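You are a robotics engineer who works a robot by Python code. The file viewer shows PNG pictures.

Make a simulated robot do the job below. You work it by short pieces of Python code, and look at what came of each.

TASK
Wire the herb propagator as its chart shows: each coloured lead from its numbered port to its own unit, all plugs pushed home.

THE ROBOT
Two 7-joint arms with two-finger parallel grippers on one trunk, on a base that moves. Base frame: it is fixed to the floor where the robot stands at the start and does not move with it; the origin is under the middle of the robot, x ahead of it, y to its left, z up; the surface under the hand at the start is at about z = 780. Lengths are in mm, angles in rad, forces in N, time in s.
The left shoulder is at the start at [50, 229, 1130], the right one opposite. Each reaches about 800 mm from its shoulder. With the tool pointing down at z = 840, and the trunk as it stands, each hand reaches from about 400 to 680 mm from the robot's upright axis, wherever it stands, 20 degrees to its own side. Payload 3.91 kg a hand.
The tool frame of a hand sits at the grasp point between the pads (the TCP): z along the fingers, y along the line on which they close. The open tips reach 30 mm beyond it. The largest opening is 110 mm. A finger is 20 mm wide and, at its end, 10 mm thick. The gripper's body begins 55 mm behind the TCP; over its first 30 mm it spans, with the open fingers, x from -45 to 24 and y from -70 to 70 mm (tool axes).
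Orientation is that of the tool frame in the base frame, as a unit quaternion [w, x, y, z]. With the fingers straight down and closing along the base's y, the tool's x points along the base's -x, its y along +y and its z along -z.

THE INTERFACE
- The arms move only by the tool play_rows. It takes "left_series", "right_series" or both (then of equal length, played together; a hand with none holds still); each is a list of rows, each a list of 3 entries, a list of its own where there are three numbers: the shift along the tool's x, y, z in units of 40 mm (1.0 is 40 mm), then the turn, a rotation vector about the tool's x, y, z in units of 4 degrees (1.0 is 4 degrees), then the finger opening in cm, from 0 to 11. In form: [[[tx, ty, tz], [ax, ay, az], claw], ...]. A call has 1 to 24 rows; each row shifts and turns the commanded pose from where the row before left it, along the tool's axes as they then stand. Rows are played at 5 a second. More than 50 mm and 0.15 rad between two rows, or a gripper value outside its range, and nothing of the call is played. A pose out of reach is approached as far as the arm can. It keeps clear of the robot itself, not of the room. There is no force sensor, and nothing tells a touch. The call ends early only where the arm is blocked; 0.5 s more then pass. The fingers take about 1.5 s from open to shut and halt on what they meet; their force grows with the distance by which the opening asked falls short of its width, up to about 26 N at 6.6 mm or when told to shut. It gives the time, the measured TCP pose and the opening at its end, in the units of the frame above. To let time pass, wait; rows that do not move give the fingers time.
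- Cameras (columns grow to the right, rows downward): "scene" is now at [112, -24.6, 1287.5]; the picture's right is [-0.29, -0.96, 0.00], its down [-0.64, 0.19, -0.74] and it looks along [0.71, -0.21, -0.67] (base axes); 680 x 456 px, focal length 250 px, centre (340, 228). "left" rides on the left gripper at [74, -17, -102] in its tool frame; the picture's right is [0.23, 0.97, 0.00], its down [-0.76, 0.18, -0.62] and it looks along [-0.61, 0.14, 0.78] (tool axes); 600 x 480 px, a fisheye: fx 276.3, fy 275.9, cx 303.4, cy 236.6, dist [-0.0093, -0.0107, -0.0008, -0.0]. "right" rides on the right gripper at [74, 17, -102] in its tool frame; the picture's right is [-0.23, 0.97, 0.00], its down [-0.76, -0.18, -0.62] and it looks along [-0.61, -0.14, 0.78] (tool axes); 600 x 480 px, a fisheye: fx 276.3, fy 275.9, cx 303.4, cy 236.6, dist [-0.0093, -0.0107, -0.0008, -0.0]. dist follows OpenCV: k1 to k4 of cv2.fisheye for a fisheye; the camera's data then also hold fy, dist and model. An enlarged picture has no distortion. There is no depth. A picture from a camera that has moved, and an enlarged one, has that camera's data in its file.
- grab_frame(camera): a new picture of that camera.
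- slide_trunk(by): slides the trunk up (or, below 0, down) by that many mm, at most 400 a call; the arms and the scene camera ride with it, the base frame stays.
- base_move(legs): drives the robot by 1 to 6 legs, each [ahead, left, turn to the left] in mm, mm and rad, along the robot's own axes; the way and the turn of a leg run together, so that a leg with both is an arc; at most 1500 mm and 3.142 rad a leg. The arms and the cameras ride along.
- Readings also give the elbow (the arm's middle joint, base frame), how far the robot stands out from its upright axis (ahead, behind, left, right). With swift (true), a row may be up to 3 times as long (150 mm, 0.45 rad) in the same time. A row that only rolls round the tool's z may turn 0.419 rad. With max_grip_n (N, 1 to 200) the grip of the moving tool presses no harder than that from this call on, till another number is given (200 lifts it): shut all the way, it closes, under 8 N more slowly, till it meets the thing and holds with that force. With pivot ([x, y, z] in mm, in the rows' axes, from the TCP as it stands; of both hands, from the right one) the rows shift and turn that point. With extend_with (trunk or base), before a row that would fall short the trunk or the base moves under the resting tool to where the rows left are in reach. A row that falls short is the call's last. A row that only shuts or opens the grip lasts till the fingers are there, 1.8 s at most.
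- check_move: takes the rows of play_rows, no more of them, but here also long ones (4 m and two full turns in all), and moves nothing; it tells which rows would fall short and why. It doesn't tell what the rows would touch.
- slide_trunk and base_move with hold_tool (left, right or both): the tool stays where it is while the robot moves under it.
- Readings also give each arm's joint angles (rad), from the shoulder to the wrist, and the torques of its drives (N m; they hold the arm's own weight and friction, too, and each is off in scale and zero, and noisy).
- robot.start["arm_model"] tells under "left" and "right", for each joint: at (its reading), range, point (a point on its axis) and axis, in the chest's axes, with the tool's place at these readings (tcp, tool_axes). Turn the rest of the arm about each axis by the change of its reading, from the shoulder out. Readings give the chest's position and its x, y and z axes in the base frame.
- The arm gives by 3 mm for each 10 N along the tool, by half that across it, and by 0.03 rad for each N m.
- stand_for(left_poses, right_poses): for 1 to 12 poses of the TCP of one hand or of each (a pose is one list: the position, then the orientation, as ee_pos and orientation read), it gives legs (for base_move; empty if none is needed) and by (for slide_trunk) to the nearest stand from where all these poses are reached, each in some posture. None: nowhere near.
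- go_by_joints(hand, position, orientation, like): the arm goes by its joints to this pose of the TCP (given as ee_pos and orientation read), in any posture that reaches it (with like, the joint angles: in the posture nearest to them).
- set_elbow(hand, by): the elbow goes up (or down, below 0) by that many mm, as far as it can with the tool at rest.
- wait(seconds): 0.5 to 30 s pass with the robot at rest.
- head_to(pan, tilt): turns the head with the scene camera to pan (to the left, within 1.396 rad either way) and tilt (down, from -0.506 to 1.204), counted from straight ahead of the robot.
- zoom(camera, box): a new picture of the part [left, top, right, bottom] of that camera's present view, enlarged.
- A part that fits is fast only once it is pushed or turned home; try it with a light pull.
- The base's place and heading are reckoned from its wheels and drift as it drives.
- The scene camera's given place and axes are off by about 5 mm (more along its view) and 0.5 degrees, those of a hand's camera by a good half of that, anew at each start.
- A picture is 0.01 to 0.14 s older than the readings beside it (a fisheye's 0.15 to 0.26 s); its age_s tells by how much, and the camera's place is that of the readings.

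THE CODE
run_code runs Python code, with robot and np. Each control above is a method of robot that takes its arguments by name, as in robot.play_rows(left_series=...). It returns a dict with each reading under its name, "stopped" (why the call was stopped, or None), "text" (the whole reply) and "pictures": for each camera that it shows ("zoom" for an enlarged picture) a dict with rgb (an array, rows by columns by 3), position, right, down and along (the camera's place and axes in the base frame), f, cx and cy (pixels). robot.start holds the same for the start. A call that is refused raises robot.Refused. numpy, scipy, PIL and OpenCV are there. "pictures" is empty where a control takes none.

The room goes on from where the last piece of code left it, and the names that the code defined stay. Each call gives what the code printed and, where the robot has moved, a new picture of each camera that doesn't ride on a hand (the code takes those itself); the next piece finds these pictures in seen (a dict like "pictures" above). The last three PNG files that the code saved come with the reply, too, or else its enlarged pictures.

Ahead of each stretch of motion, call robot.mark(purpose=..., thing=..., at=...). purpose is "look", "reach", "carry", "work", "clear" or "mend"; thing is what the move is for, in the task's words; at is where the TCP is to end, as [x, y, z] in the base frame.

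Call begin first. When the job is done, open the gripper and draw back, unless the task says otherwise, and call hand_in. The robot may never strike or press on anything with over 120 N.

Request:
begin()

```text
The code runs in /workdir/runs/start0.
time_s: 0.0
left_ee_pos: [349.9, -46.3, 1085.6]
left_orientation: [-0.001, 0.0, 1.0, 0.0]
left_opening: 109.9
left_joint angles: [1.791, 0.113, -1.326, 1.702, -1.312, 1.803, -1.496]
left_joint torques: [14.74, 1.26, 4.46, -1.17, -0.01, 0.1, 0.1]
left_elbow: [353.5, 245.6, 1202.6]
right_ee_pos: [344.1, -433.7, 1150.5]
right_orientation: [0.0, 0.0, 1.0, 0.0]
right_opening: 109.9
right_joint angles: [-0.017, 1.925, 0.426, 1.78, -1.121, 1.866, -2.784]
right_joint torques: [5.55, 8.81, 7.23, -1.44, 0.11, 0.09, -0.08]
right_elbow: [70.1, -514.4, 1247.0]
trunk travel left (down, up): [-350.0, 153.0]
robot x, y, heading: [1.6, 0.5, 0.006]
stands out: [413.0, 295.0, 298.0, 584.0]
chest position: [0.9, -0.0, 1130.1]
chest axes: [[1.0, 0.0, 0.0], [0.0, 1.0, 0.0], [0.0, 0.0, 1.0]]
head pan, tilt: [-0.29, 0.731]
at 0 s; pictures: scene
```

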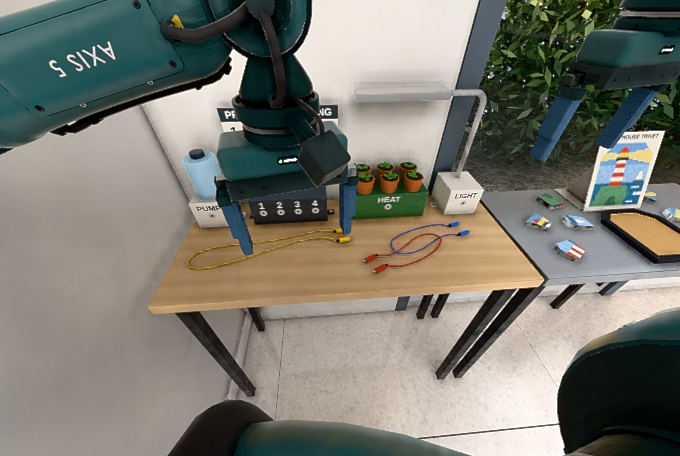

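```python
import json
print(robot.start.keys())
print(robot.start.get('text'))
print(json.dumps(robot.start['arm_model'],default=str))
from PIL import Image
def save(p,name):
    Image.fromarray(np.asarray(p['rgb']).astype(np.uint8)).save(name)
def info(p):
    return {k:v for k,v in p.items() if k!='rgb'}
r=robot.grab_frame(camera='left'); PL=r['pictures']['left']; save(PL,'l.png'); print(info(PL))
r=robot.grab_frame(camera='right'); PR=r['pictures']['right']; save(PR,'r.png'); print(info(PR))
r=robot.zoom(camera='scene',box=[170,90,510,318]); Z=r['pictures']['zoom']; save(Z,'z.png'); print(info(Z), Z['rgb'].shape)
print(r.keys())
```

```text
dict_keys(['stopped', 'text', 'time_s', 'left_ee_pos', 'left_orientation', 'left_opening', 'left_joint angles', 'left_joint torques', 'left_elbow', 'right_ee_pos', 'right_orientation', 'right_opening', 'right_joint angles', 'right_joint torques', 'right_elbow', 'trunk travel left (down, up)', 'robot x, y, heading', 'stands out', 'chest position', 'chest axes', 'head pan, tilt', 'pictures', 'arm_model'])
time_s: 0.0
left_ee_pos: [349.9, -46.3, 1085.6]
left_orientation: [-0.001, 0.0, 1.0, 0.0]
left_opening: 109.9
left_joint angles: [1.791, 0.113, -1.326, 1.702, -1.312, 1.803, -1.496]
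left_joint torques: [14.74, 1.26, 4.46, -1.17, -0.01, 0.1, 0.1]
left_elbow: [353.5, 245.6, 1202.6]
right_ee_pos: [344.1, -433.7, 1150.5]
right_orientation: [0.0, 0.0, 1.0, 0.0]
right_opening: 109.9
right_joint angles: [-0.017, 1.925, 0.426, 1.78, -1.121, 1.866, -2.784]
right_joint torques: [5.55, 8.81, 7.23, -1.44, 0.11, 0.09, -0.08]
right_elbow: [70.1, -514.4, 1247.0]
trunk travel left (down, up): [-350.0, 153.0]
robot x, y, heading: [1.6, 0.5, 0.006]
stands out: [413.0, 295.0, 298.0, 584.0]
chest position: [0.9, -0.0, 1130.1]
chest axes: [[1.0, 0.0, 0.0], [0.0, 1.0, 0.0], [0.0, 0.0, 1.0]]
head pan, tilt: [-0.29, 0.731]
{"left": {"at": [1.79071, 0.11292, -1.32645, 1.70135, -1.31301, 1.80258, -1.49592], "range": [[-1.15192, 2.96706], [-0.40143, 2.56563], [-2.56563, 2.56563], [0.03491, 2.51327], [-2.86234, 2.86234], [-2.00713, 2.00713], [-3.00197, 3.00197]], "point": [[50.0, 164.6, 0.0], [50.0, 229.0, 0.0], [140.2, 239.5, 20.2], [351.7, 244.7, 72.4], [364.1, 151.2, 99.4], [349.2, -46.8, 146.2], [349.3, -46.8, 91.2]], "axis": [[0.0, -1.0, 0.0], [-0.2181, 0.0, 0.9759], [-0.9697, -0.1127, -0.2167], [0.2382, -0.2404, -0.941], [0.0727, 0.9706, -0.2295], [0.9972, -0.0746, 0.0006], [-0.0006, -0.0001, 1.0]], "slides": [false, false, false, false, false, false, false], "tcp": [349.4, -46.8, -43.8], "tool_axes": [[-1.0, -0.0002, -0.0006], [-0.0002, 1.0, 0.0001], [0.0006, 0.0001, -1.0]]}, "right": {"at": [-0.01798, 1.92457, 0.42569, 1.78024, -1.12102, 1.86611, -2.7838], "range": [[-1.15192, 2.96706], [-0.40143, 2.56563], [-2.56563, 2.56563], [0.03491, 2.51327], [-2.86234, 2.86234], [-2.00713, 2.00713], [-3.00197, 3.00197]], "point": [[50.0, -164.6, 0.0], [50.0, -229.0, 0.0], [50.6, -316.2, 32.2], [70.3, -516.9, 114.8], [160.2, -502.6, 151.0], [343.1, -434.2, 210.4], [343.1, -434.2,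 155.4]], "axis": [[0.0, -1.0, 0.0], [-0.9998, 0.0, 0.0179], [0.0062, -0.9381, 0.3463], [-0.3977, 0.3155, 0.8616], [0.8962, 0.3349, 0.291], [-0.3501, 0.9367, 0.0001], [-0.0001, 0.0001, -1.0]], "slides": [false, false, false, false, false, false, false], "tcp": [343.1, -434.2, 20.4], "tool_axes": [[-1.0, 0.0002, 0.0001], [0.0002, 1.0, 0.0001], [-0.0001, 0.0001, -1.0]]}}
{'position': array([ 275.9,  -61.4, 1188.8]), 'right': array([-2.268e-01,  9.739e-01,  9.000e-04]), 'down': array([0.7614, 0.1766, 0.6238]), 'along': array([ 0.6074,  0.1422, -0.7816]), 'f': 276.3, 'cx': 303.4, 'cy': 236.6, 'fy': 275.9, 'dist': array([-0.0093, -0.0107, -0.0008, -0.    ]), 'model': 'fisheye', 'age_s': 0.23}
{'position': array([ 267.9, -416.3, 1254. ]), 'right': array([ 2.270e-01,  9.739e-01, -9.000e-04]), 'down': array([ 0.7609, -0.1768,  0.6243]), 'along': array([ 0.6079, -0.1423, -0.7811]), 'f': 276.3, 'cx': 303.4, 'cy': 236.6, 'fy': 275.9, 'dist': array([-0.0093, -0.0107, -0.0008, -0.    ]), 'model': 'fisheye', 'age_s': 0.242}
{'position': array([ 112. ,  -24.6, 1287.5]), 'right': array([-0.2851, -0.9585,  0.    ]), 'down': array([-0.6399,  0.1903, -0.7445]), 'along': array([ 0.7136, -0.2122, -0.6676]), 'f': 499.4, 'cx': 340.0, 'cy': 276.0, 'age_s': 0.053} (456, 680, 3)
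dict_keys(['stopped', 'text', '2.00 times; it has an f, cx and cy of its own', 'pictures'])
at 0 s; pictures: l.png, r.png, z.png
```

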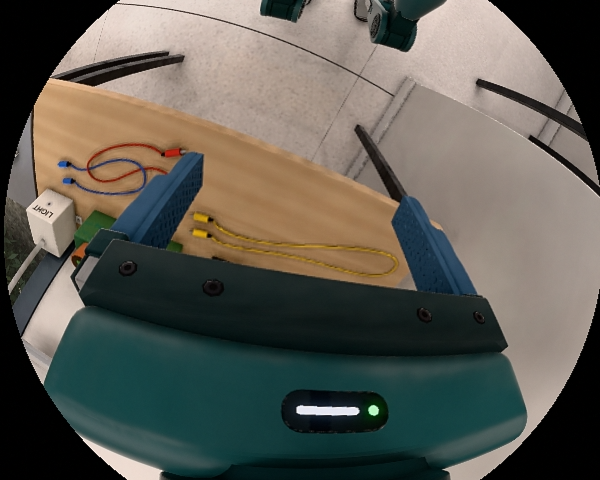

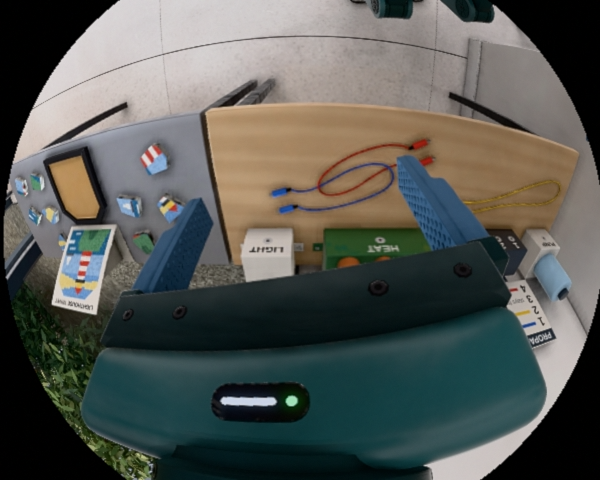

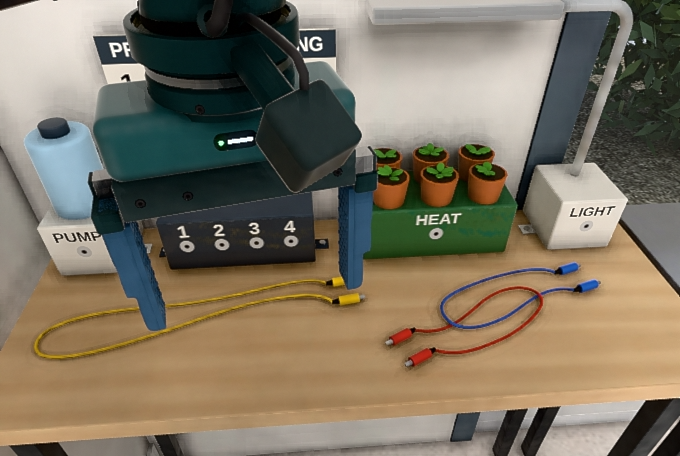

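```python
def zoom(cam,box,name):
    r=robot.zoom(camera=cam,box=box); Z=r['pictures']['zoom']; save(Z,name); return Z
Z1=zoom('right',[470,240,590,360],'z1.png'); print(info(Z1))
Z2=zoom('scene',[355,205,485,292],'z2.png'); print(info(Z2))
Z3=zoom('scene',[240,175,370,262],'z3.png'); print(info(Z3))
```

```text
{'position': array([ 267.9, -416.3, 1254. ]), 'right': array([ 2.270e-01,  9.739e-01, -9.000e-04]), 'down': array([ 0.7609, -0.1768,  0.6243]), 'along': array([ 0.6079, -0.1423, -0.7811]), 'f': 281.6, 'cx': -4.1, 'cy': -4.1, 'age_s': 0.242}
{'position': array([ 112. ,  -24.6, 1287.5]), 'right': array([-0.2851, -0.9585,  0.    ]), 'down': array([-0.6399,  0.1903, -0.7445]), 'along': array([ 0.7136, -0.2122, -0.6676]), 'f': 1306.2, 'cx': -78.5, 'cy': 120.8, 'age_s': 0.053}
{'position': array([ 112. ,  -24.6, 1287.5]), 'right': array([-0.2851, -0.9585,  0.    ]), 'down': array([-0.6399,  0.1903, -0.7445]), 'along': array([ 0.7136, -0.2122, -0.6676]), 'f': 1306.2, 'cx': 523.1, 'cy': 277.7, 'age_s': 0.053}
at 0 s; pictures: z1.png, z2.png, z3.png
```

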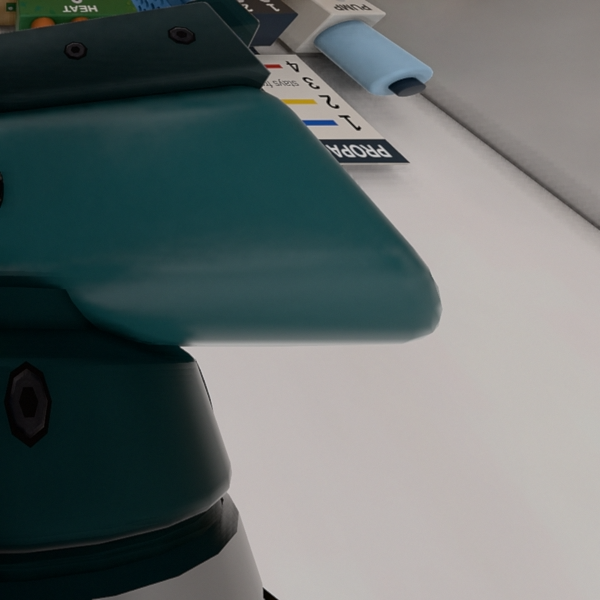

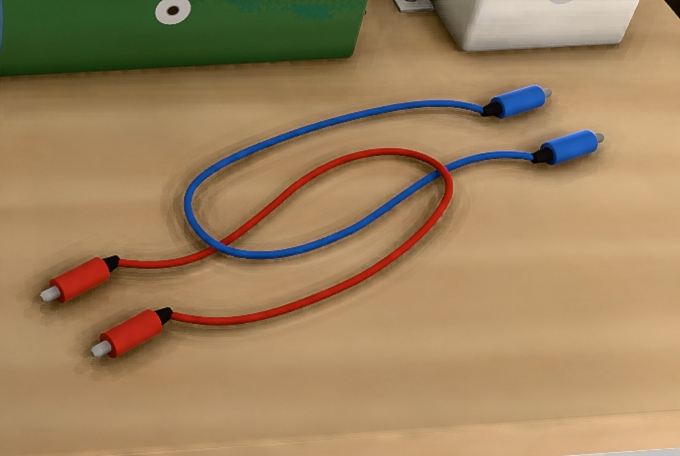

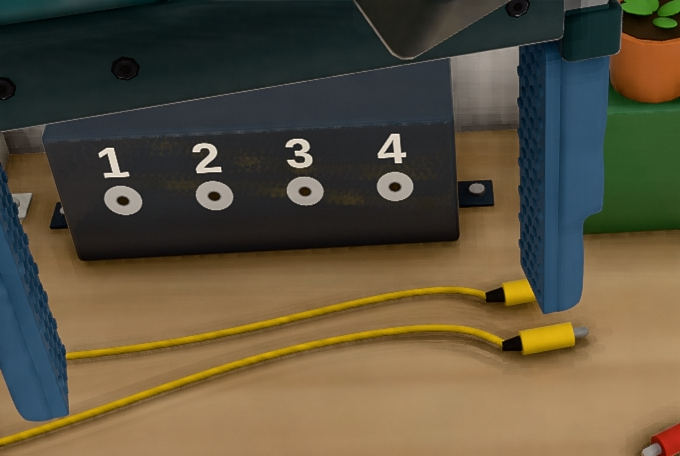

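```python
import cv2
from scipy.spatial.transform import Rotation as Rot
np.set_printoptions(precision=2,suppress=True,linewidth=150)
def ray(p,u,v):
    fy=p.get('fy',p['f'])
    x=(u-p['cx'])/p['f']; y=(v-p['cy'])/fy
    if p.get('model')=='fisheye':
        td=np.hypot(x,y); th=td; k=p['dist']
        for _ in range(20):
            th=td/(1+k[0]*th**2+k[1]*th**4+k[2]*th**6+k[3]*th**8)
        s=np.sin(th)/max(td,1e-9)
        d=np.array([x*s,y*s,np.cos(th)])
    else: d=np.array([x,y,1.])
    D=d[0]*np.array(p['right'])+d[1]*np.array(p['down'])+d[2]*np.array(p['along'])
    return np.array(p['position'],float),D/np.linalg.norm(D)
def onz(p,u,v,z):
    o,d=ray(p,u,v); return o+d*(z-o[2])/d[2]
def proj(p,X):
    X=np.array(X,float)-p['position']
    c=np.array([X@p['right'],X@p['down'],X@p['along']])
    fy=p.get('fy',p['f'])
    if p.get('model')=='fisheye':
        r=np.hypot(c[0],c[1]); th=np.arctan2(r,c[2]); k=p['dist']
        td=th*(1+k[0]*th**2+k[1]*th**4+k[2]*th**6+k[3]*th**8)
        return np.array([p['cx']+p['f']*td*c[0]/r,p['cy']+fy*td*c[1]/r])
    return np.array([p['cx']+p['f']*c[0]/c[2],p['cy']+fy*c[1]/c[2]])
def tri(obs):
    A=np.zeros((3,3));b=np.zeros(3);R=[]
    for p,u,v in obs:
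        o,d=ray(p,u,v); M=np.eye(3)-np.outer(d,d); A+=M;b+=M@o;R.append((o,M))
    X=np.linalg.solve(A,b)
    return X,[round(float(np.linalg.norm(M@(X-o))),2) for o,M in R]
for n,(u,v) in dict(redA_tip=(42,297),redA_back=(118,261),redB_tip=(93,352),redB_back=(171,313),blueA_tip=(551,92),blueA_back=(483,111),blueB_tip=(603,137),blueB_back=(532,157)).items():
    print(n,onz(Z2,u,v,787))
for n,(u,v) in dict(yB_tip=(589,331),yB_back=(503,344),yA_back=(486,297),boxBL=(80,261),boxBR=(458,240)).items():
    print(n,onz(Z3,u,v,787 if n[0]=='y' else 780))
for n,(u,v) in dict(pumpBL=(60,274),pumpBR=(120,272),heatBL=(365,257),heatBR=(505,251),lightBL=(548,248),lightBR=(608,246),tableFL=(0,446),tableFR=(680,396)).items():
    print(n,onz(Z,u,v,780))
Z4=zoom('right',[255,120,445,280],'z4.png'); print(info(Z4),Z4['rgb'].shape)
Z5=zoom('scene',[380,150,500,230],'z5.png')
Z6=zoom('scene',[165,140,315,280],'z6.png')
```

```text
redA_tip [ 503.64 -203.78  787.  ]
redA_back [ 515.09 -249.55  787.  ]
redB_tip [ 464.44 -215.17  787.  ]
redB_back [ 475.86 -261.14  787.  ]
blueA_tip [ 565.71 -545.96  787.  ]
blueA_back [ 562.47 -497.62  787.  ]
blueB_tip [ 523.82 -549.57  787.  ]
blueB_back [ 521.15 -500.87  787.  ]
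yB_tip [ 594.66 -205.87  787.  ]
yB_back [ 598.39 -157.84  787.  ]
yA_back [ 637.31 -158.95  787.  ]
boxBL [743.21  60.63 780.  ]
boxBR [ 698.18 -158.07  780.  ]
pumpBL [780.92 223.14 780.  ]
pumpBR [759.62 135.34 780.  ]
heatBL [ 686.5 -236.9  780. ]
heatBR [ 636.49 -458.09  780.  ]
lightBL [ 623.45 -529.04  780.  ]
lightBR [ 600.08 -625.9   780.  ]
tableFL [492.13 253.74 780.  ]
tableFR [ 331.27 -515.64  780.  ]
{'position': array([ 267.9, -416.3, 1254. ]), 'right': array([ 0.23,  0.97, -0.  ]), 'down': array([ 0.76, -0.18,  0.62]), 'along': array([ 0.61, -0.14, -0.78]), 'f': 752.0, 'cx': 141.9, 'cy': 422.9, 'age_s': 0.242} (600, 600, 3)
at 0 s; pictures: z4.png, z5.png, z6.png
```

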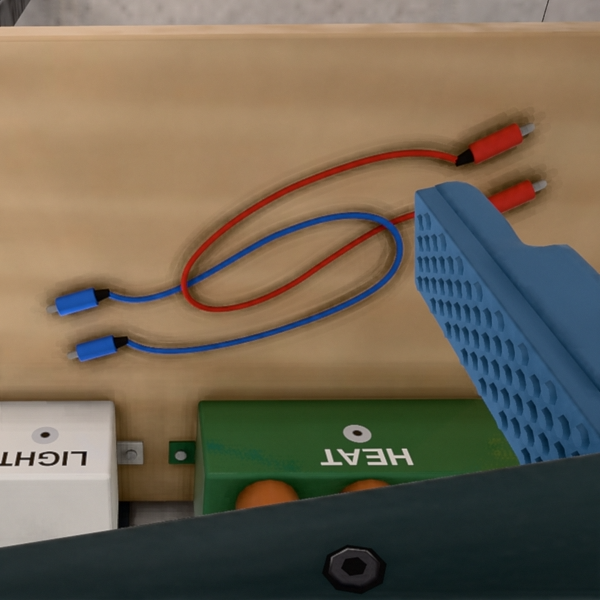

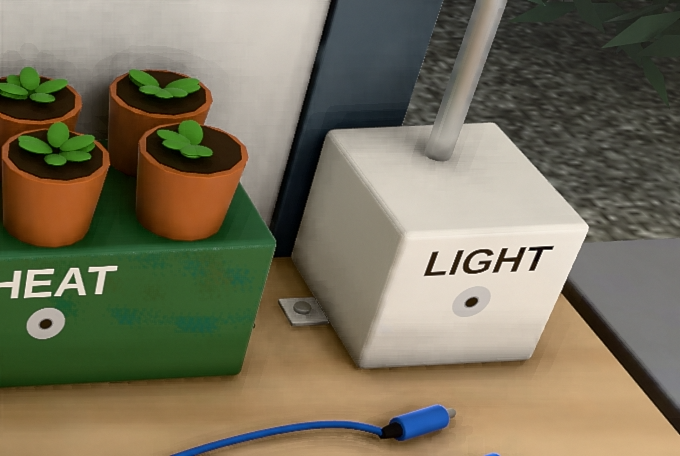

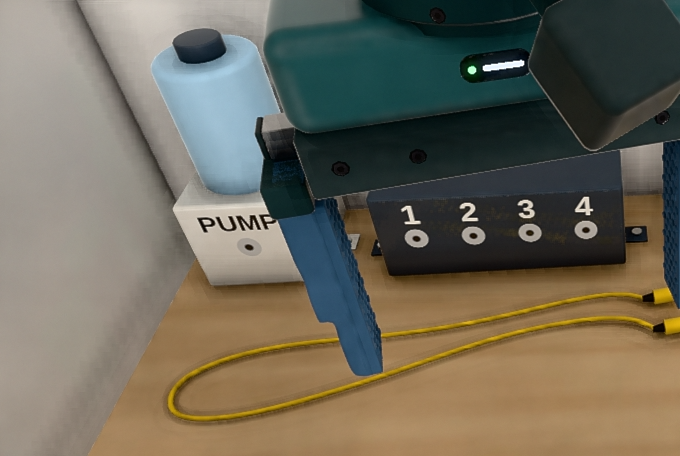

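```python
S0=robot.grab_frame(camera='scene')['pictures']['scene']
ang=np.radians(-12.0)
U=np.array([np.cos(ang),np.sin(ang),0]);V=np.array([-np.sin(ang),np.cos(ang),0]);W=np.array([0,0,1.])
def T(X): return np.array([X@U,X@V,X[2]])
def B(t): return t[0]*U+t[1]*V+t[2]*W
for n,(u,v) in dict(legFL=(250,395),legFR=(442,378),legBL=(262,331),wallfloor1=(246,330),wallfloor2=(228,398)).items():
    print(n,T(onz(S0,u,v,0)))
for n,(u,v) in dict(wf1=(412,82),wf2=(375,140),wf3=(345,178),wf4=(500,108),wf5=(590,178)).items():
    print('L',n,T(onz(PL,u,v,0)))
for n,(u,v) in dict(tFL=(149,307),tFR=(543,279),tBL=(195,225)).items():
    print(n,T(onz(S0,u,v,780)))
X,e=tri([(Z5,45,323),(Z4,357,433)]);print('heat',T(X),e)
X,e=tri([(Z5,471,302),(Z4,45,435)]);print('light',T(X),e)
X,e=tri([(Z2,42,297),(Z4,546,184)]);print('redA tip',T(X),e)
X,e=tri([(Z2,93,352),(Z4,534,127)]);print('redB tip',T(X),e)
X,e=tri([(Z2,551,92),(Z4,69,357)]);print('blueA tip',T(X),e)
def onu(p,u,v,uu):
    o,d=ray(p,u,v); return o+d*(uu-o@U)/(d@U)
for n,(u,v) in dict(p1=(123,201),p2=(214,196),p3=(305,191),p4=(395,187),topL=(46,141),topR=(456,120)).items(): print(n,T(onu(Z3,u,v,714.5)))
print('pump',T(onu(Z6,249,247,717)),T(onu(Z6,173,208,717)))
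print('heat',T(onu(Z5,45,323,720)),T(onu(Z5,274,243,720)))
print('light',T(onu(Z5,471,302,720)),T(onu(Z5,404,234,720)))
def L(p,pts): 
    P=np.array([T(onz(p,u,v,782)) for u,v in pts]); return P,np.linalg.norm(np.diff(P,axis=0),axis=1).sum()
bl=[(483,111),(440,103),(390,108),(320,125),(250,150),(205,174),(188,202),(197,230),(222,248),(260,256),(310,246),(360,224),(400,198),(440,172),(470,160),(500,154),(532,157)]
rd=[(118,261),(160,265),(200,256),(240,232),(290,190),(340,162),(390,151),(430,160),(450,185),(440,215),(400,252),(350,283),(280,311),(220,322),(171,313)]
ye=[(644,297),(610,296),(560,303),(480,320),(400,333),(310,343),(240,355),(195,375),(172,402),(185,416),(215,419),(280,406),(380,375),(460,350),(540,328),(600,319),(653,328)]
for n,p,pts in (('blue',Z2,bl),('red',Z2,rd),('yel',Z6,ye)):
    P,l=L(p,pts); print(n,l); print(P[:,:2].round().tolist())
```

```text
legFL [474.49 369.95   0.  ]
legFR [ 472.5  -502.56    0.  ]
legBL [765.19 361.27   0.  ]
wallfloor1 [777.47 446.73   0.  ]
wallfloor2 [470.67 464.11   0.  ]
L wf1 [170.   462.66   0.  ]
L wf2 [494.87 456.94   0.  ]
L wf3 [730.04 428.91   0.  ]
L wf4 [-21.6  941.93   0.  ]
L wf5 [-301.9  2136.11    0.  ]
tFL [447.58 403.86 780.  ]
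tFR [ 449.94 -532.48  780.  ]
tBL [728.25 399.13 780.  ]
heat [ 709.88 -197.01  823.68] [4.05, 4.05]
light [ 700.37 -427.82  831.75] [3.82, 3.82]
redA tip [536.03 -95.95 783.22] [1.83, 1.83]
redB tip [ 499.62 -115.12  784.02] [1.53, 1.53]
blueA tip [ 655.28 -410.1   794.91] [2.3, 2.3]
p1 [714.5  180.18 822.96]
p2 [714.5  128.8  823.35]
p3 [714.5   77.03 823.75]
p4 [714.5   25.5  823.46]
topL [714.5  212.77 866.83]
topR [714.5  -11.23 868.25]
pump [717.   330.86 821.06] [717.   379.44 867.69]
heat [ 720.   -197.9   820.57] [ 720.   -314.95  866.39]
light [ 720.   -438.26  820.71] [ 720.   -385.26  868.34]
blue 456.46575862159847
[[659.0, -373.0], [668.0, -351.0], [666.0, -320.0], [655.0, -275.0], [637.0, -229.0], [620.0, -199.0], [599.0, -184.0], [579.0, -184.0], [565.0, -194.0], [558.0, -213.0], [563.0, -241.0], [576.0, -272.0], [593.0, -300.0], [611.0, -329.0], [619.0, -350.0], [623.0, -368.0], [619.0, -385.0]]
red 435.0542170961743
[[560.0, -138.0], [556.0, -159.0], [560.0, -182.0], [575.0, -207.0], [604.0, -242.0], [623.0, -276.0], [630.0, -307.0], [621.0, -327.0], [601.0, -331.0], [579.0, -317.0], [555.0, -286.0], [536.0, -253.0], [521.0, -213.0], [516.0, -181.0], [524.0, -158.0]]
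yel 832.0618048652009
[[664.0, -25.0], [668.0, 6.0], [662.0, 52.0], [645.0, 123.0], [634.0, 191.0], [628.0, 267.0], [619.0, 322.0], [598.0, 353.0], [570.0, 361.0], [554.0, 345.0], [549.0, 321.0], [559.0, 273.0], [586.0, 200.0], [610.0, 136.0], [631.0, 69.0], [638.0, 16.0], [623.0, -30.0]]
at 0 s; pictures: none, as the robot has not moved
```

```python
AM=robot.start['arm_model']
def q2R(q): return Rot.from_quat([q[1],q[2],q[3],q[0]]).as_matrix()
def R2q(R):
    x,y,z,w=Rot.from_matrix(R).as_quat(); return [float(w),float(x),float(y),float(z)]
def fk(hand,q):
    m=AM[hand]; R=np.eye(3); t=np.zeros(3); pts=[];axs=[]
    for i in range(7):
        p=np.array(m['point'][i]);a=np.array(m['axis'][i]);a=a/np.linalg.norm(a)
        pts.append(R@p+t);axs.append(R@a)
        Ri=Rot.from_rotvec(a*(q[i]-m['at'][i])).as_matrix()
        t=R@(p-Ri@p)+t; R=R@Ri
    return R@np.array(m['tcp'])+t, R@np.array(m['tool_axes']).T, np.array(pts),np.array(axs)
for h in ('left','right'):
    p,R,pts,axs=fk(h,robot.start[h+'_joint angles']);print(p,R,pts)
    print(np.linalg.norm(pts[3]-pts[1]),np.linalg.norm(pts[5]-pts[3]))
print(fk('left',[0,0,0,0,0,0,0]))
r=robot.check_move(left_series=[[[0,6,0],[0,0,0],11]]);print(r)
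def toolR(yaw,tilt):
    # yaw: heading of the tool's -x (pin direction) in base frame; tilt: fingers lean toward the pin direction
    R0=np.array([[-1,0,0],[0,1,0],[0,0,-1.]])
    return Rot.from_euler('z',yaw).as_matrix()@Rot.from_euler('y',-tilt).as_matrix()@R0
print(toolR(0,0.5))
def pose(t,yawdeg,tiltdeg): return list(map(float,B(np.array(t,float))))+R2q(toolR(ang+np.radians(yawdeg),np.radians(tiltdeg)))
print(robot.stand_for(right_poses=[pose([690,180,842],0,25),pose([690,-438,842],0,25),pose([660,-385,808],-90,25),pose([550,-120,808],100,25)],left_poses=[pose([690,331,842],0,25)]))
```

```text
[349.07 -46.71 -43.62] [[-1.  0.  0.]
 [ 0.  1.  0.]
 [-0.  0. -1.]] [[ 50.   164.6    0.  ]
 [ 50.   229.     0.  ]
 [140.19 239.51  20.23]
 [351.68 244.73  72.5 ]
 [364.   151.23  99.53]
 [348.95 -46.75 146.38]
 [349.03 -46.74  91.38]]
310.66242257167437 300.70739931650513
[ 343.14 -434.19   20.89] [[-1.  0.  0.]
 [ 0.  1. -0.]
 [-0. -0. -1.]] [[  50.   -164.6     0.  ]
 [  50.   -229.      0.  ]
 [  50.57 -316.19   32.24]
 [  70.19 -516.85  114.95]
 [ 160.04 -502.54  151.27]
 [ 342.87 -434.14  210.89]
 [ 342.95 -434.16  155.89]]
310.60833857199884 300.6634164995002
(array([  49.96,  228.96, -800.07]), array([[-1.,  0., -0.],
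       [ 0.,  1., -0.],
       [ 0., -0., -1.]]), array([[  50.  ,  164.6 ,    0.  ],
       [  50.  ,  229.  ,    0.  ],
       [  50.04,  229.02,  -93.03],
       [  69.99,  229.01, -310.02],
       [  49.98,  228.98, -406.06],
       [  49.98,  229.04, -610.07],
       [  49.97,  228.97, -665.07]]), array([[ 0., -1.,  0.],
       [ 1.,  0., -0.],
       [ 0., -0.,  1.],
       [ 0., -1.,  0.],
       [ 0.,  0.,  1.],
       [-0., -1.,  0.],
       [ 0.,  0.,  1.]]))
{'stopped': None, 'text': 'every row is in reach', 'every row is in reach': '', 'pictures': {}}
[[-0.88  0.    0.48]
 [ 0.    1.    0.  ]
 [-0.48  0.   -0.88]]
{'stopped': None, 'text': 'legs: [[225.0, 0.0, 0.0]]\nby: 0.0', 'legs': [[225.0, 0.0, 0.0]], 'by': 0.0, 'pictures': {}}
at 0 s; pictures: scene
```

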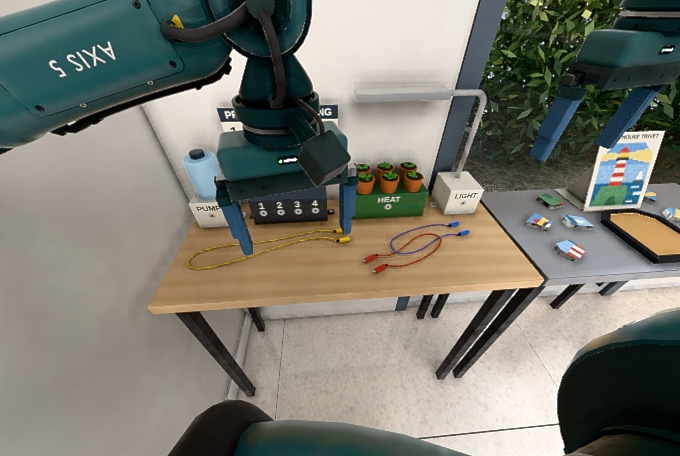

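```python
def ik(hand,p,R,q0,iters=100):
    q=np.array(q0,float);rg=np.array(AM[hand]['range'])
    for i in range(iters):
        pp,RR,pts,axs=fk(hand,q)
        e=np.r_[(p-pp)/300,Rot.from_matrix(R@RR.T).as_rotvec()]
        if np.linalg.norm(e)<1e-3: return q,True
        J=np.vstack([np.cross(axs,pp-pts).T/300,axs.T])
        dq=J.T@np.linalg.solve(J@J.T+1e-3*np.eye(6),e)
        n=np.abs(dq).max()
        if n>0.3:dq*=0.3/n
        q=np.clip(q+dq,rg[:,0]+0.03,rg[:,1]-0.03)
    return q,False
def Rz(a): return Rot.from_euler('z',a).as_matrix()
def tochest(st,p,R):
    # st=(u,v,yawdeg rel table,z)
    Rc=Rz(ang+np.radians(st[2])); c=B([st[0],st[1],st[3]])
    return Rc.T@(p-c),Rc.T@R,Rc,c
def wrist(st,hand,t,yaw,tilt):
    R=toolR(ang+np.radians(yaw),np.radians(tilt));p,Rr,Rc,c=tochest(st,B(t),R)
    w=p-190*Rr[:,2]; s=np.array([50,229 if hand=='left' else -229,0])
    return np.linalg.norm(w-s)
tg={'p1':([690,180,842],0),'p2':([690,129,842],0),'p4':([690,25,842],0),'heat':([690,-198,842],0),'light':([690,-438,842],0),'pump':([690,331,842],0),'blueA':([660,-383,808],-90),'redA':([555,-128,808],90),'yel':([660,-35,808],-90)}
for st in [(150,0,0,1130),(180,0,0,1130),(180,-40,0,1130),(200,-40,0,1130),(180,0,10,1130)]:
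    print(st)
    for h in ('left','right'):
        print('  ',h,{k:int(wrist(st,h,t,y,25)) for k,(t,y) in tg.items()})
```

```text
(150, 0, 0, 1130)
   left {'p1': 428, 'p2': 437, 'p4': 472, 'heat': 602, 'light': 791, 'pump': 437, 'blueA': 718, 'redA': 582, 'yel': 517}
   right {'p1': 590, 'p2': 556, 'p4': 495, 'heat': 426, 'light': 474, 'pump': 703, 'blueA': 489, 'redA': 385, 'yel': 556}
(180, 0, 0, 1130)
   left {'p1': 399, 'p2': 409, 'p4': 446, 'heat': 583, 'light': 776, 'pump': 409, 'blueA': 700, 'redA': 565, 'yel': 491}
   right {'p1': 569, 'p2': 534, 'p4': 471, 'heat': 398, 'light': 448, 'pump': 686, 'blueA': 461, 'redA': 358, 'yel': 531}
(180, -40, 0, 1130)
   left {'p1': 397, 'p2': 401, 'p4': 429, 'heat': 554, 'light': 742, 'pump': 421, 'blueA': 670, 'redA': 534, 'yel': 477}
   right {'p1': 599, 'p2': 562, 'p4': 493, 'heat': 403, 'light': 431, 'pump': 719, 'blueA': 456, 'redA': 362, 'yel': 553}
(200, -40, 0, 1130)
   left {'p1': 377, 'p2': 382, 'p4': 411, 'heat': 540, 'light': 732, 'pump': 403, 'blueA': 657, 'redA': 522, 'yel': 459}
   right {'p1': 586, 'p2': 548, 'p4': 478, 'heat': 384, 'light': 413, 'pump': 709, 'blueA': 437, 'redA': 345, 'yel': 537}
(180, 0, 10, 1130)
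   left {'p1': 439, 'p2': 448, 'p4': 483, 'heat': 613, 'light': 801, 'pump': 446, 'blueA': 729, 'redA': 593, 'yel': 528}
   right {'p1': 535, 'p2': 499, 'p4': 433, 'heat': 360, 'light': 422, 'pump': 655, 'blueA': 427, 'redA': 322, 'yel': 493}
at 0 s; pictures: none, as the robot has not moved
```

```python
q0=np.array(robot.start['left_joint angles'])
for qt in ([-0.6,0.17,0,2.38,0,0.5,0],[-0.6,0.17,0,2.38,0,-0.5,0]):
    p,R,pts,_=fk('left',qt);print(p,pts[3],pts[5]);print(R)
qt=np.array([-0.6,0.17,0,2.38,0,-0.5,0])
print('path')
for s in np.linspace(0,1,9):
    q=q0+(qt-q0)*s; p,R,pts,_=fk('left',q); print(round(s,2),p+[0,0,1130],pts[3]+[0,0,1130],pts[5]+[0,0,1130])
# swivel scan for the left hand at the pump and at the red plug from the planned stance
def scan(hand,st,t,yaw,tilt,n=60,seed=0):
    R=toolR(ang+np.radians(yaw),np.radians(tilt));p,Rr,Rc,c=tochest(st,B(t),R)
    rs=np.random.RandomState(seed);rg=np.array(AM[hand]['range']);out=[]
    for i in range(n):
        q,ok=ik(hand,p,Rr,rs.uniform(rg[:,0],rg[:,1])*0.7)
        if ok: out.append(np.r_[T(Rc@fk(hand,q)[2][3]+c),q])
    out=np.array(out); return out[np.argsort(out[:,2])] if len(out) else out
st=(185,-35,12,1130)
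print(scan('left',st,[690,331,842],0,25,30))
print(scan('left',st,[555,-128,808],90,25,30))
```

```text
[ 332.68  215.96 -101.62] [-106.03  281.46 -263.47] [ 189.98  247.09 -223.15]
[[ 0.65  0.1   0.75]
 [ 0.04  0.99 -0.16]
 [-0.76  0.14  0.64]]
[ 371.52  237.24 -278.34] [-106.03  281.46 -263.47] [ 189.98  247.09 -223.15]
[[-0.28  0.1   0.96]
 [ 0.16  0.99 -0.05]
 [-0.95  0.14 -0.29]]
path
0.0 [ 349.07  -46.71 1086.38] [ 351.68  244.73 1202.5 ] [ 348.95  -46.75 1276.38]
0.12 [ 274.68 -100.25 1077.65] [ 359.65  247.99 1113.6 ] [ 357.21  -28.06 1232.82]
0.25 [ 233.58 -121.8  1124.62] [ 341.85  251.75 1025.98] [ 365.17   -0.38 1188.19]
0.38 [ 250.5  -106.21 1183.8 ] [299.57 255.96 946.98] [ 369.48   34.76 1138.31]
0.5 [ 315.31  -57.48 1209.09] [236.17 260.57 883.31] [ 364.48   75.42 1082.52]
0.62 [ 392.66   13.78 1174.84] [156.83 265.5  840.57] [ 344.73  119.35 1024.32]
0.75 [ 442.24   94.28 1084.71] [ 68.21 270.68 822.68] [307.45 164.18 970.49]
0.88 [437.04 171.71 965.31] [-22.06 276.03 831.49] [254.   207.51 929.07]
1.0 [371.52 237.24 851.66] [-106.03  281.46  866.53] [189.98 247.09 906.85]
[[ 365.07  222.55  876.98    0.55   -0.06    0.19    1.58    0.01   -1.71   -0.37]
 [ 345.64  285.63  877.64    0.54    0.17   -0.05    1.58    0.26   -1.68   -0.13]
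 [ 383.55  175.49  891.18    0.61   -0.23    0.38    1.58   -0.2    -1.69   -0.56]
 [ 333.92  338.09  894.46    0.57    0.36   -0.25    1.58    0.47   -1.6     0.05]
 [ 332.46  346.55  898.71    0.58    0.39   -0.29    1.58    0.5    -1.59    0.08]
 [ 394.35  152.27  904.15    0.65   -0.32    0.5     1.58    2.83    1.66    2.48]
 [ 394.35  152.26  904.16    0.65   -0.32    0.5     1.58    2.83    1.66    2.48]
 [ 400.61  140.11  913.05    0.68   -0.37    0.57    1.58   -0.37   -1.64   -0.71]
 [ 400.61  140.11  913.05    0.68   -0.37    0.57    1.58   -0.37   -1.64   -0.71]
 [ 400.61  140.12  913.05    0.68   -0.37    0.57    1.58   -0.37   -1.64   -0.71]
 [ 400.62  140.12  913.05    0.68   -0.37    0.57    1.58   -0.37   -1.64   -0.71]
 [ 400.62  140.12  913.05    0.68   -0.37    0.57    1.58   -0.37   -1.64   -0.71]
 [ 326.8   401.47  940.44    0.69    0.61   -0.6     1.58    0.73   -1.44    0.29]
 [ 326.74  402.13  941.1     0.7     0.61   -0.6     1.58    0.73   -1.44    0.29]
 [ 326.78  412.44  952.84    0.74    0.66   -0.68    1.58    0.78   -1.4     0.33]
 [ 327.63  426.22  971.62    0.81    0.72   -0.81    1.58    0.85   -1.34    0.39]
 [ 327.72  427.1   972.97    0.81    0.72   -0.81    1.58   -2.29    1.34   -2.75]
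 [ 341.32  459.08 1059.01    1.23    0.86   -1.45    1.58    1.11   -1.06    0.59]
 [ 342.38  459.74 1063.92    1.25    0.86   -1.48    1.58    1.12   -1.05    0.6 ]
 [ 344.92  460.56 1073.96    1.31    0.86   -1.56    1.58   -2.      1.01   -2.53]
 [ 355.43  459.27 1110.82    1.51    0.84   -1.85    1.58   -1.9     0.89   -2.46]]
[]
at 0 s; pictures: none, as the robot has not moved
```

```python
qt=np.array([-0.7,0.17,-0.1,2.4,0,-0.35,0])
for j3 in (-0.15,0,0.15):
    qq=qt.copy();qq[2]=j3;print(j3,fk('left',qq)[0])
best=min(np.linspace(-0.3,0.3,61),key=lambda j:abs(fk('left',np.r_[qt[:2],j,qt[3:]])[0][1]-270))
qt[2]=best
p,R,pts,_=fk('left',qt);pp=p+[1,0,1130];print(qt,pp,R)
robot.mark(purpose='look',thing='chart',at=pp.tolist())
r=robot.go_by_joints(hand='left',position=pp.tolist(),orientation=R2q(R),like=qt.tolist())
print(r['text'])
S1=robot.grab_frame(camera='scene')['pictures']['scene']
Z7=zoom('scene',[180,95,375,226],'z7.png')
```

```text
-0.15 [ 341.11  171.66 -277.56]
0 [ 351.21  231.45 -272.65]
0.15 [ 354.34  291.25 -261.87]
[-0.7   0.17  0.1   2.4   0.   -0.35  0.  ] [355.08 271.4  863.9 ] [[-0.21  0.03  0.98]
 [ 0.2   0.98  0.01]
 [-0.96  0.19 -0.21]]
time_s: 5.1
left_ee_pos: [354.8, 271.5, 863.9]
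left_orientation: [0.625, 0.073, 0.774, 0.065]
left_opening: 109.9
left_joint angles: [-0.698, 0.178, 0.098, 2.398, -0.012, -0.351, 0.017]
left_joint torques: [-0.23, 1.67, 0.46, 7.23, -0.25, 0.77, 0.1]
left_elbow: [-132.1, 283.6, 884.5]
right_ee_pos: [344.0, -433.7, 1150.5]
right_orientation: [0.0, 0.0, 1.0, 0.0]
right_opening: 109.9
right_joint angles: [-0.017, 1.923, 0.426, 1.78, -1.122, 1.866, -2.784]
right_joint torques: [5.61, 8.76, 7.31, -1.56, 0.12, 0.09, -0.12]
right_elbow: [70.1, -514.4, 1247.0]
trunk travel left (down, up): [-350.0, 153.0]
robot x, y, heading: [1.6, 0.5, 0.006]
stands out: [388.0, 295.0, 342.0, 584.0]
chest position: [0.9, -0.0, 1130.4]
chest axes: [[1.0, 0.0, 0.0], [0.0, 1.0, 0.0], [0.0, 0.0, 1.0]]
head pan, tilt: [-0.29, 0.731]
at 5 s; pictures: scene, z7.png
```

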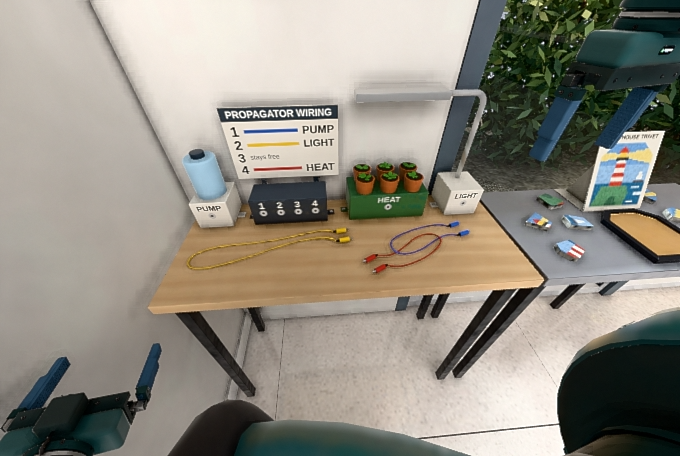

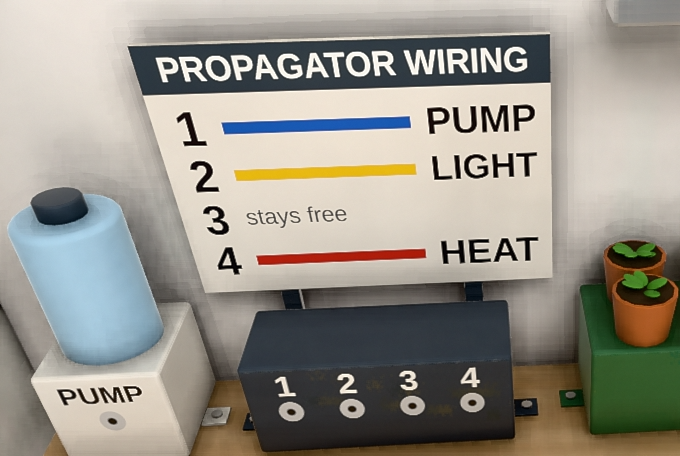

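```python
L1=robot.grab_frame(camera='left')['pictures']['left'];save(L1,'l.png');print(info(L1))
for n,t in dict(p1=[715,180,822],pump=[717,331,822],heat=[720,-198,822],light=[720,-438,822]).items(): print(n,proj(L1,B(t)))
c=proj(L1,B([715,180,822]))
Z8=zoom('left',[c[0]-90,c[1]-90,c[0]+90,c[1]+90],'z8.png')
Z9=zoom('scene',[280,200,393,276],'z9.png')
```

```text
{'position': array([239. , 268.9, 812.2]), 'right': array([-0.01,  1.  , -0.03]), 'down': array([-0.45,  0.02,  0.89]), 'along': array([0.9 , 0.03, 0.45]), 'f': 276.3, 'cx': 303.4, 'cy': 236.6, 'fy': 275.9, 'dist': array([-0.01, -0.01, -0.  , -0.  ]), 'model': 'fisheye', 'age_s': 0.236}
p1 [171.19 120.83]
pump [249.36 114.67]
heat [ 32.36 152.36]
light [-13.62 171.66]
at 5 s; pictures: l.png, z8.png, z9.png
```

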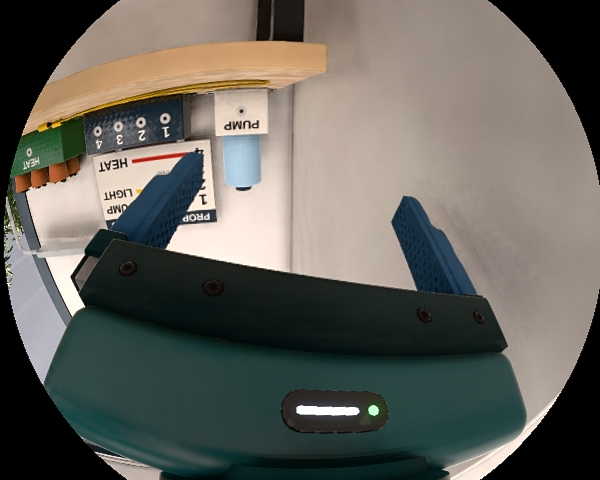

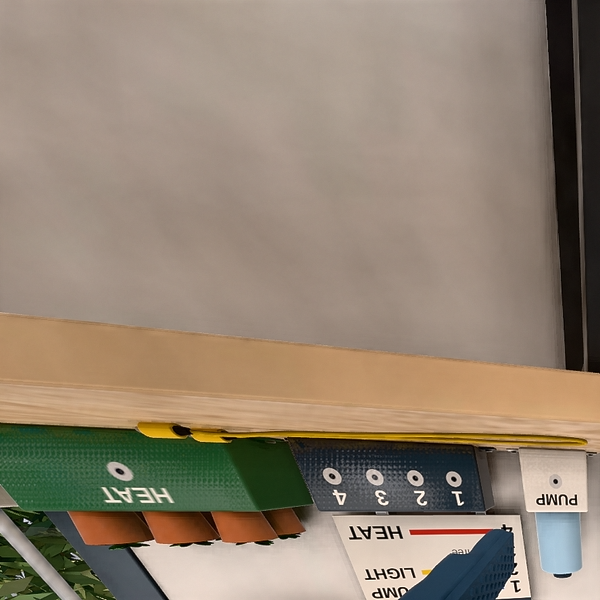

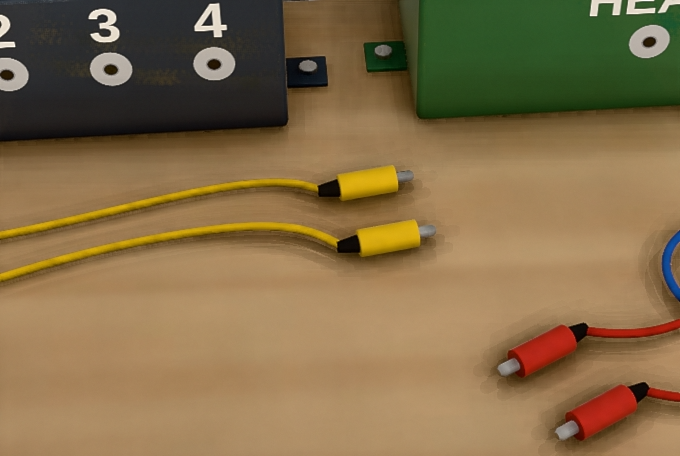

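```python
def blob(p,u,v,rad=14,dark=True):
    # centre of the bright ring of a port near (u,v): ellipse fit of its outline
    g=np.asarray(p['rgb']).astype(float)
    u0,v0=int(round(u)),int(round(v))
    sub=g[max(v0-rad,0):v0+rad+1,max(u0-rad,0):u0+rad+1].mean(2)
    ov,ou=max(v0-rad,0),max(u0-rad,0)
    lo=sub.min();hi=np.percentile(sub,85)
    w=np.clip((0.5*(lo+hi)-sub)/(0.5*(hi-lo))*2+0.5,0,1)
    from scipy import ndimage as ni
    lab,n=ni.label(w>0.05)
    k=lab[v0-ov,u0-ou]
    if k==0:
        yy,xx=np.nonzero(lab);i=np.argmin((yy-(v0-ov))**2+(xx-(u0-ou))**2);k=lab[yy[i],xx[i]]
    w=w*(lab==k);yy,xx=np.mgrid[:w.shape[0],:w.shape[1]]
    return (w*xx).sum()/w.sum()+ou,(w*yy).sum()/w.sum()+ov
obs={'p1':[(Z8,454,479),(Z7,291,411)],'p2':[(Z8,415,478),(Z7,352,408)],'p3':[(Z8,375,477),(Z7,412,405)],'p4':[(Z8,332,476),(Z7,472,402)],'pump':[(Z8,555,478),(Z7,113,421)],'heat':[(Z8,120,471),(Z9,649,42),(Z4,357,433)]}
for n,o in obs.items():
    o2=[(p,)+blob(p,u,v,5) for p,u,v in o]
    X,e=tri(o2);print(n,T(X),e,[np.round(x[1:],1).tolist() for x in o2])
X,e=tri([(Z8,520,449),(Z6,298,284)]);print('pump BR',T(X),e)
X,e=tri([(Z8,586,451),(Z6,211,284)]);print('pump BL',T(X),e)
X,e=tri([(L1,327,72),(S1,149,307)]);print('table FL',T(X),e)
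Z10=zoom('left',[130,60,290,200],'z10.png')
Z11=zoom('scene',[135,270,248,346],'z11.png')
```

```text
p1 [712.08 174.28 819.97] [7.53, 7.53] [[453.3, 478.8], [290.8, 411.6]]
p2 [712.06 123.36 820.03] [7.16, 7.16] [[414.9, 477.9], [351.6, 408.5]]
p3 [712.1   72.29 820.12] [6.79, 6.79] [[374.4, 476.9], [412.0, 405.5]]
p4 [712.24  21.13 820.11] [6.53, 6.53] [[331.6, 475.8], [471.8, 402.4]]
pump [713.89 322.53 818.99] [8.3, 8.3] [[555.1, 481.0], [112.0, 420.8]]
heat [ 709.9  -198.26  820.95] [4.08, 6.02, 2.25] [[119.4, 471.0], [648.9, 41.6], [357.0, 432.7]]
pump BR [695.76 280.34 782.44] [13.91, 13.91]
pump BL [717.52 373.14 774.86] [7.82, 7.82]
table FL [450.53 401.9  774.38] [5.29, 5.29]
at 5 s; pictures: z10.png, z11.png
```

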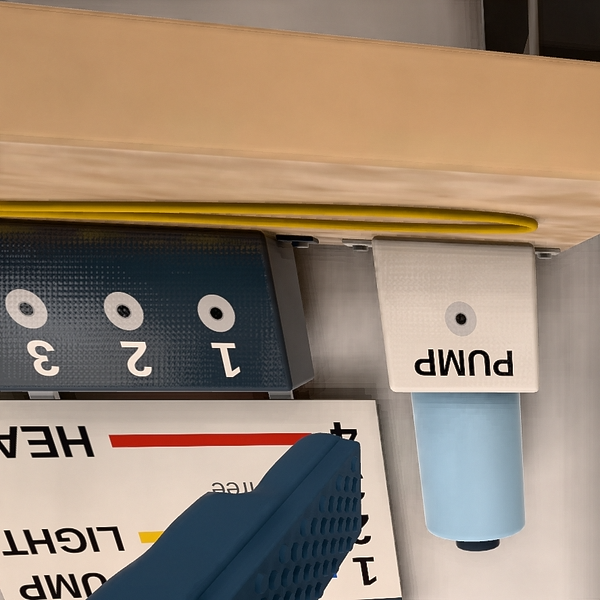

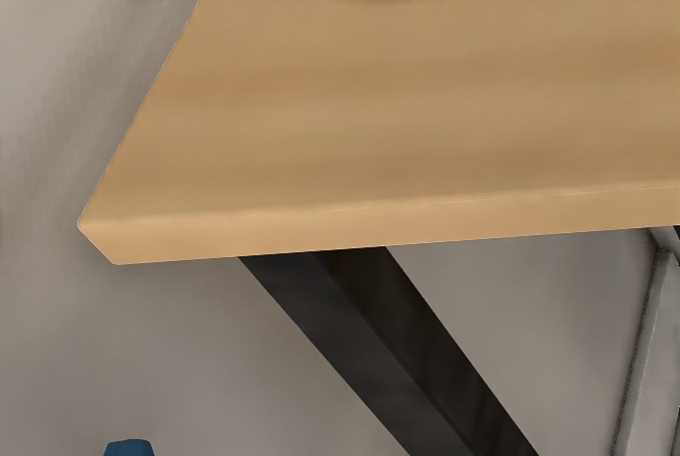

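```python
for n,(p,a,b) in dict(yA=(Z9,(319,190),(413,176)),yB=(Z9,(338,247),(436,231)),rA=(Z9,(586,330),(499,371)),rB=(Z9,(646,390),(557,434)),bA=(Z2,(483,111),(551,92)),bB=(Z2,(532,157),(603,137))).items():
    A=T(onz(p,*a,787));Bq=T(onz(p,*b,787));d=Bq-A;print(n,(A+Bq)/2,np.linalg.norm(d),np.degrees(np.arctan2(d[1],d[0])))
# gripper extents from the first picture (left tool at 349.9,-46.3,1085.6 ; tool +x side faces the camera)
def onx(p,u,v,x):
    o,d=ray(p,u,v); return o+d*(x-o[0])/d[0]
for n,(u,v,x) in dict(railLb=(122,222,326),railRb=(353,186,326),houseL=(95,110,326),houseR=(354,95,326),tipL=(152,329,340),tipR=(351,288,340)).items(): print(n,onx(Z,u,v,x)-[349.9,-46.3,1085.6])
st=(190,-35,8,1130)
for n,(t,y) in dict(blueA=([655,-383,812],-74),p1=([690,177,850],0),red=([548,-120,812],116),heat=([690,-198,850],0),light=([690,-435,850],0),yB=([620,-52,812],-85)).items():
    o=scan('right',st,t,y,15,40);o=o[o[:,8]<0] if len(o) else o
    print(n);print(o[::max(1,len(o)//5)])
```

```text
yA [660.12 -46.96 787.  ] 47.6887409112491 -82.12995831881813
yB [620.01 -53.69 787.  ] 47.98125128993982 -81.5261240328901
rA [ 545.05 -115.7   787.  ] 46.99941260273891 115.91134769548324
rB [ 509.05 -134.8   787.  ] 46.93084712400766 115.67877055443574
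bA [ 660.25 -393.11  787.  ] 48.454635881836055 -74.1682737792395
bB [ 620.27 -405.11  787.  ] 48.776504554874165 -74.8542013814489
railLb [-23.9   65.49  63.42]
railRb [-23.9  -49.01  62.94]
houseL [-23.9   60.79 117.57]
houseR [-23.9  -48.61 111.11]
tipL [ -9.9   72.82 -24.16]
tipR [ -9.9  -53.67 -23.97]
blueA
[[ 419.24 -178.58  867.7     0.49   -0.22    0.65    1.84   -0.68   -1.85    0.58]
 [ 440.29 -133.98  899.03    0.63   -0.36    0.85    1.84   -0.86   -1.71    0.43]
 [ 441.94 -131.53  901.55    0.64   -0.37    0.86    1.84   -0.87   -1.7     0.42]
 [ 380.61 -474.5   939.52    0.29    0.87   -0.3     1.84    0.67   -1.86    1.77]
 [ 390.93 -501.57  984.07    0.42    1.03   -0.54    1.84    0.84   -1.73    1.91]
 [ 545.57 -116.94 1177.87    1.78   -0.37    2.28    1.84   -1.63   -0.65    0.07]]
p1
[[ 512.13  -94.38 1016.97    1.13   -0.36   -1.14    0.81    0.63   -1.57    1.17]
 [ 513.33  -95.   1018.64    1.14   -0.35   -1.16    0.81    0.65   -1.56    1.17]]
red
[[ 384.58 -358.73  860.07    0.28    0.42   -0.47    2.1     0.85   -1.98   -1.05]
 [ 384.59 -358.76  860.08    0.28    0.42   -0.47    2.1     0.85   -1.98   -1.05]
 [ 405.35 -390.43  884.77    0.37    0.55   -0.61    2.1     0.97   -1.85   -0.95]
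 [ 428.36 -417.93  917.33    0.5     0.68   -0.78    2.1     1.08   -1.71   -0.86]
 [ 446.86 -434.49  947.24    0.63    0.76   -0.95    2.1     1.16   -1.59   -0.8 ]]
heat
[[ 395.9  -147.53  866.44    0.42   -0.3     0.22    1.91   -0.4    -1.96   -0.21]
 [ 395.23 -128.95  874.47    0.44   -0.37    0.28    1.91   -0.47   -1.93   -0.28]
 [ 395.24 -128.95  874.47    0.44   -0.37    0.28    1.91   -0.47   -1.93   -0.28]
 [ 447.9  -397.87  918.21    0.57    0.6    -0.55    1.91    0.66   -1.83    0.79]
 [ 461.35 -425.45  953.16    0.69    0.73   -0.75    1.91    0.79   -1.72    0.91]
 [ 481.79 -452.52 1015.47    0.97    0.87   -1.13    1.91    0.97   -1.53    1.07]]
light
[[ 394.17 -376.24  871.82    0.32    0.43    0.4     1.75    0.36   -1.95   -0.18]
 [ 375.01 -427.08  893.22    0.24    0.62    0.27    1.75    0.59   -1.85    0.01]
 [ 523.9  -164.63  973.21    1.01   -0.24    1.26    1.75   -0.8    -1.71   -1.18]
 [ 355.42 -519.49  990.85    0.19    1.09   -0.1     1.75    1.03   -1.5     0.34]
 [ 369.11 -547.66 1095.85    0.89    1.42   -1.12    1.75    1.31   -1.14    0.5 ]
 [ 487.38 -409.57 1290.84   -0.8     2.53   -0.27    1.75    2.83   -0.22   -0.23]]
yB
[[ 528.35 -288.33  958.77    0.95    0.28   -1.22    1.63    0.89   -1.98    2.79]
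 [ 528.35 -288.33  958.77    0.95    0.28   -1.22    1.63    0.89   -1.98    2.79]
 [ 571.46 -293.38 1059.69    1.34    0.32   -1.72    1.63    1.29   -1.63    2.97]]
at 5 s; pictures: none, as the robot has not moved
```

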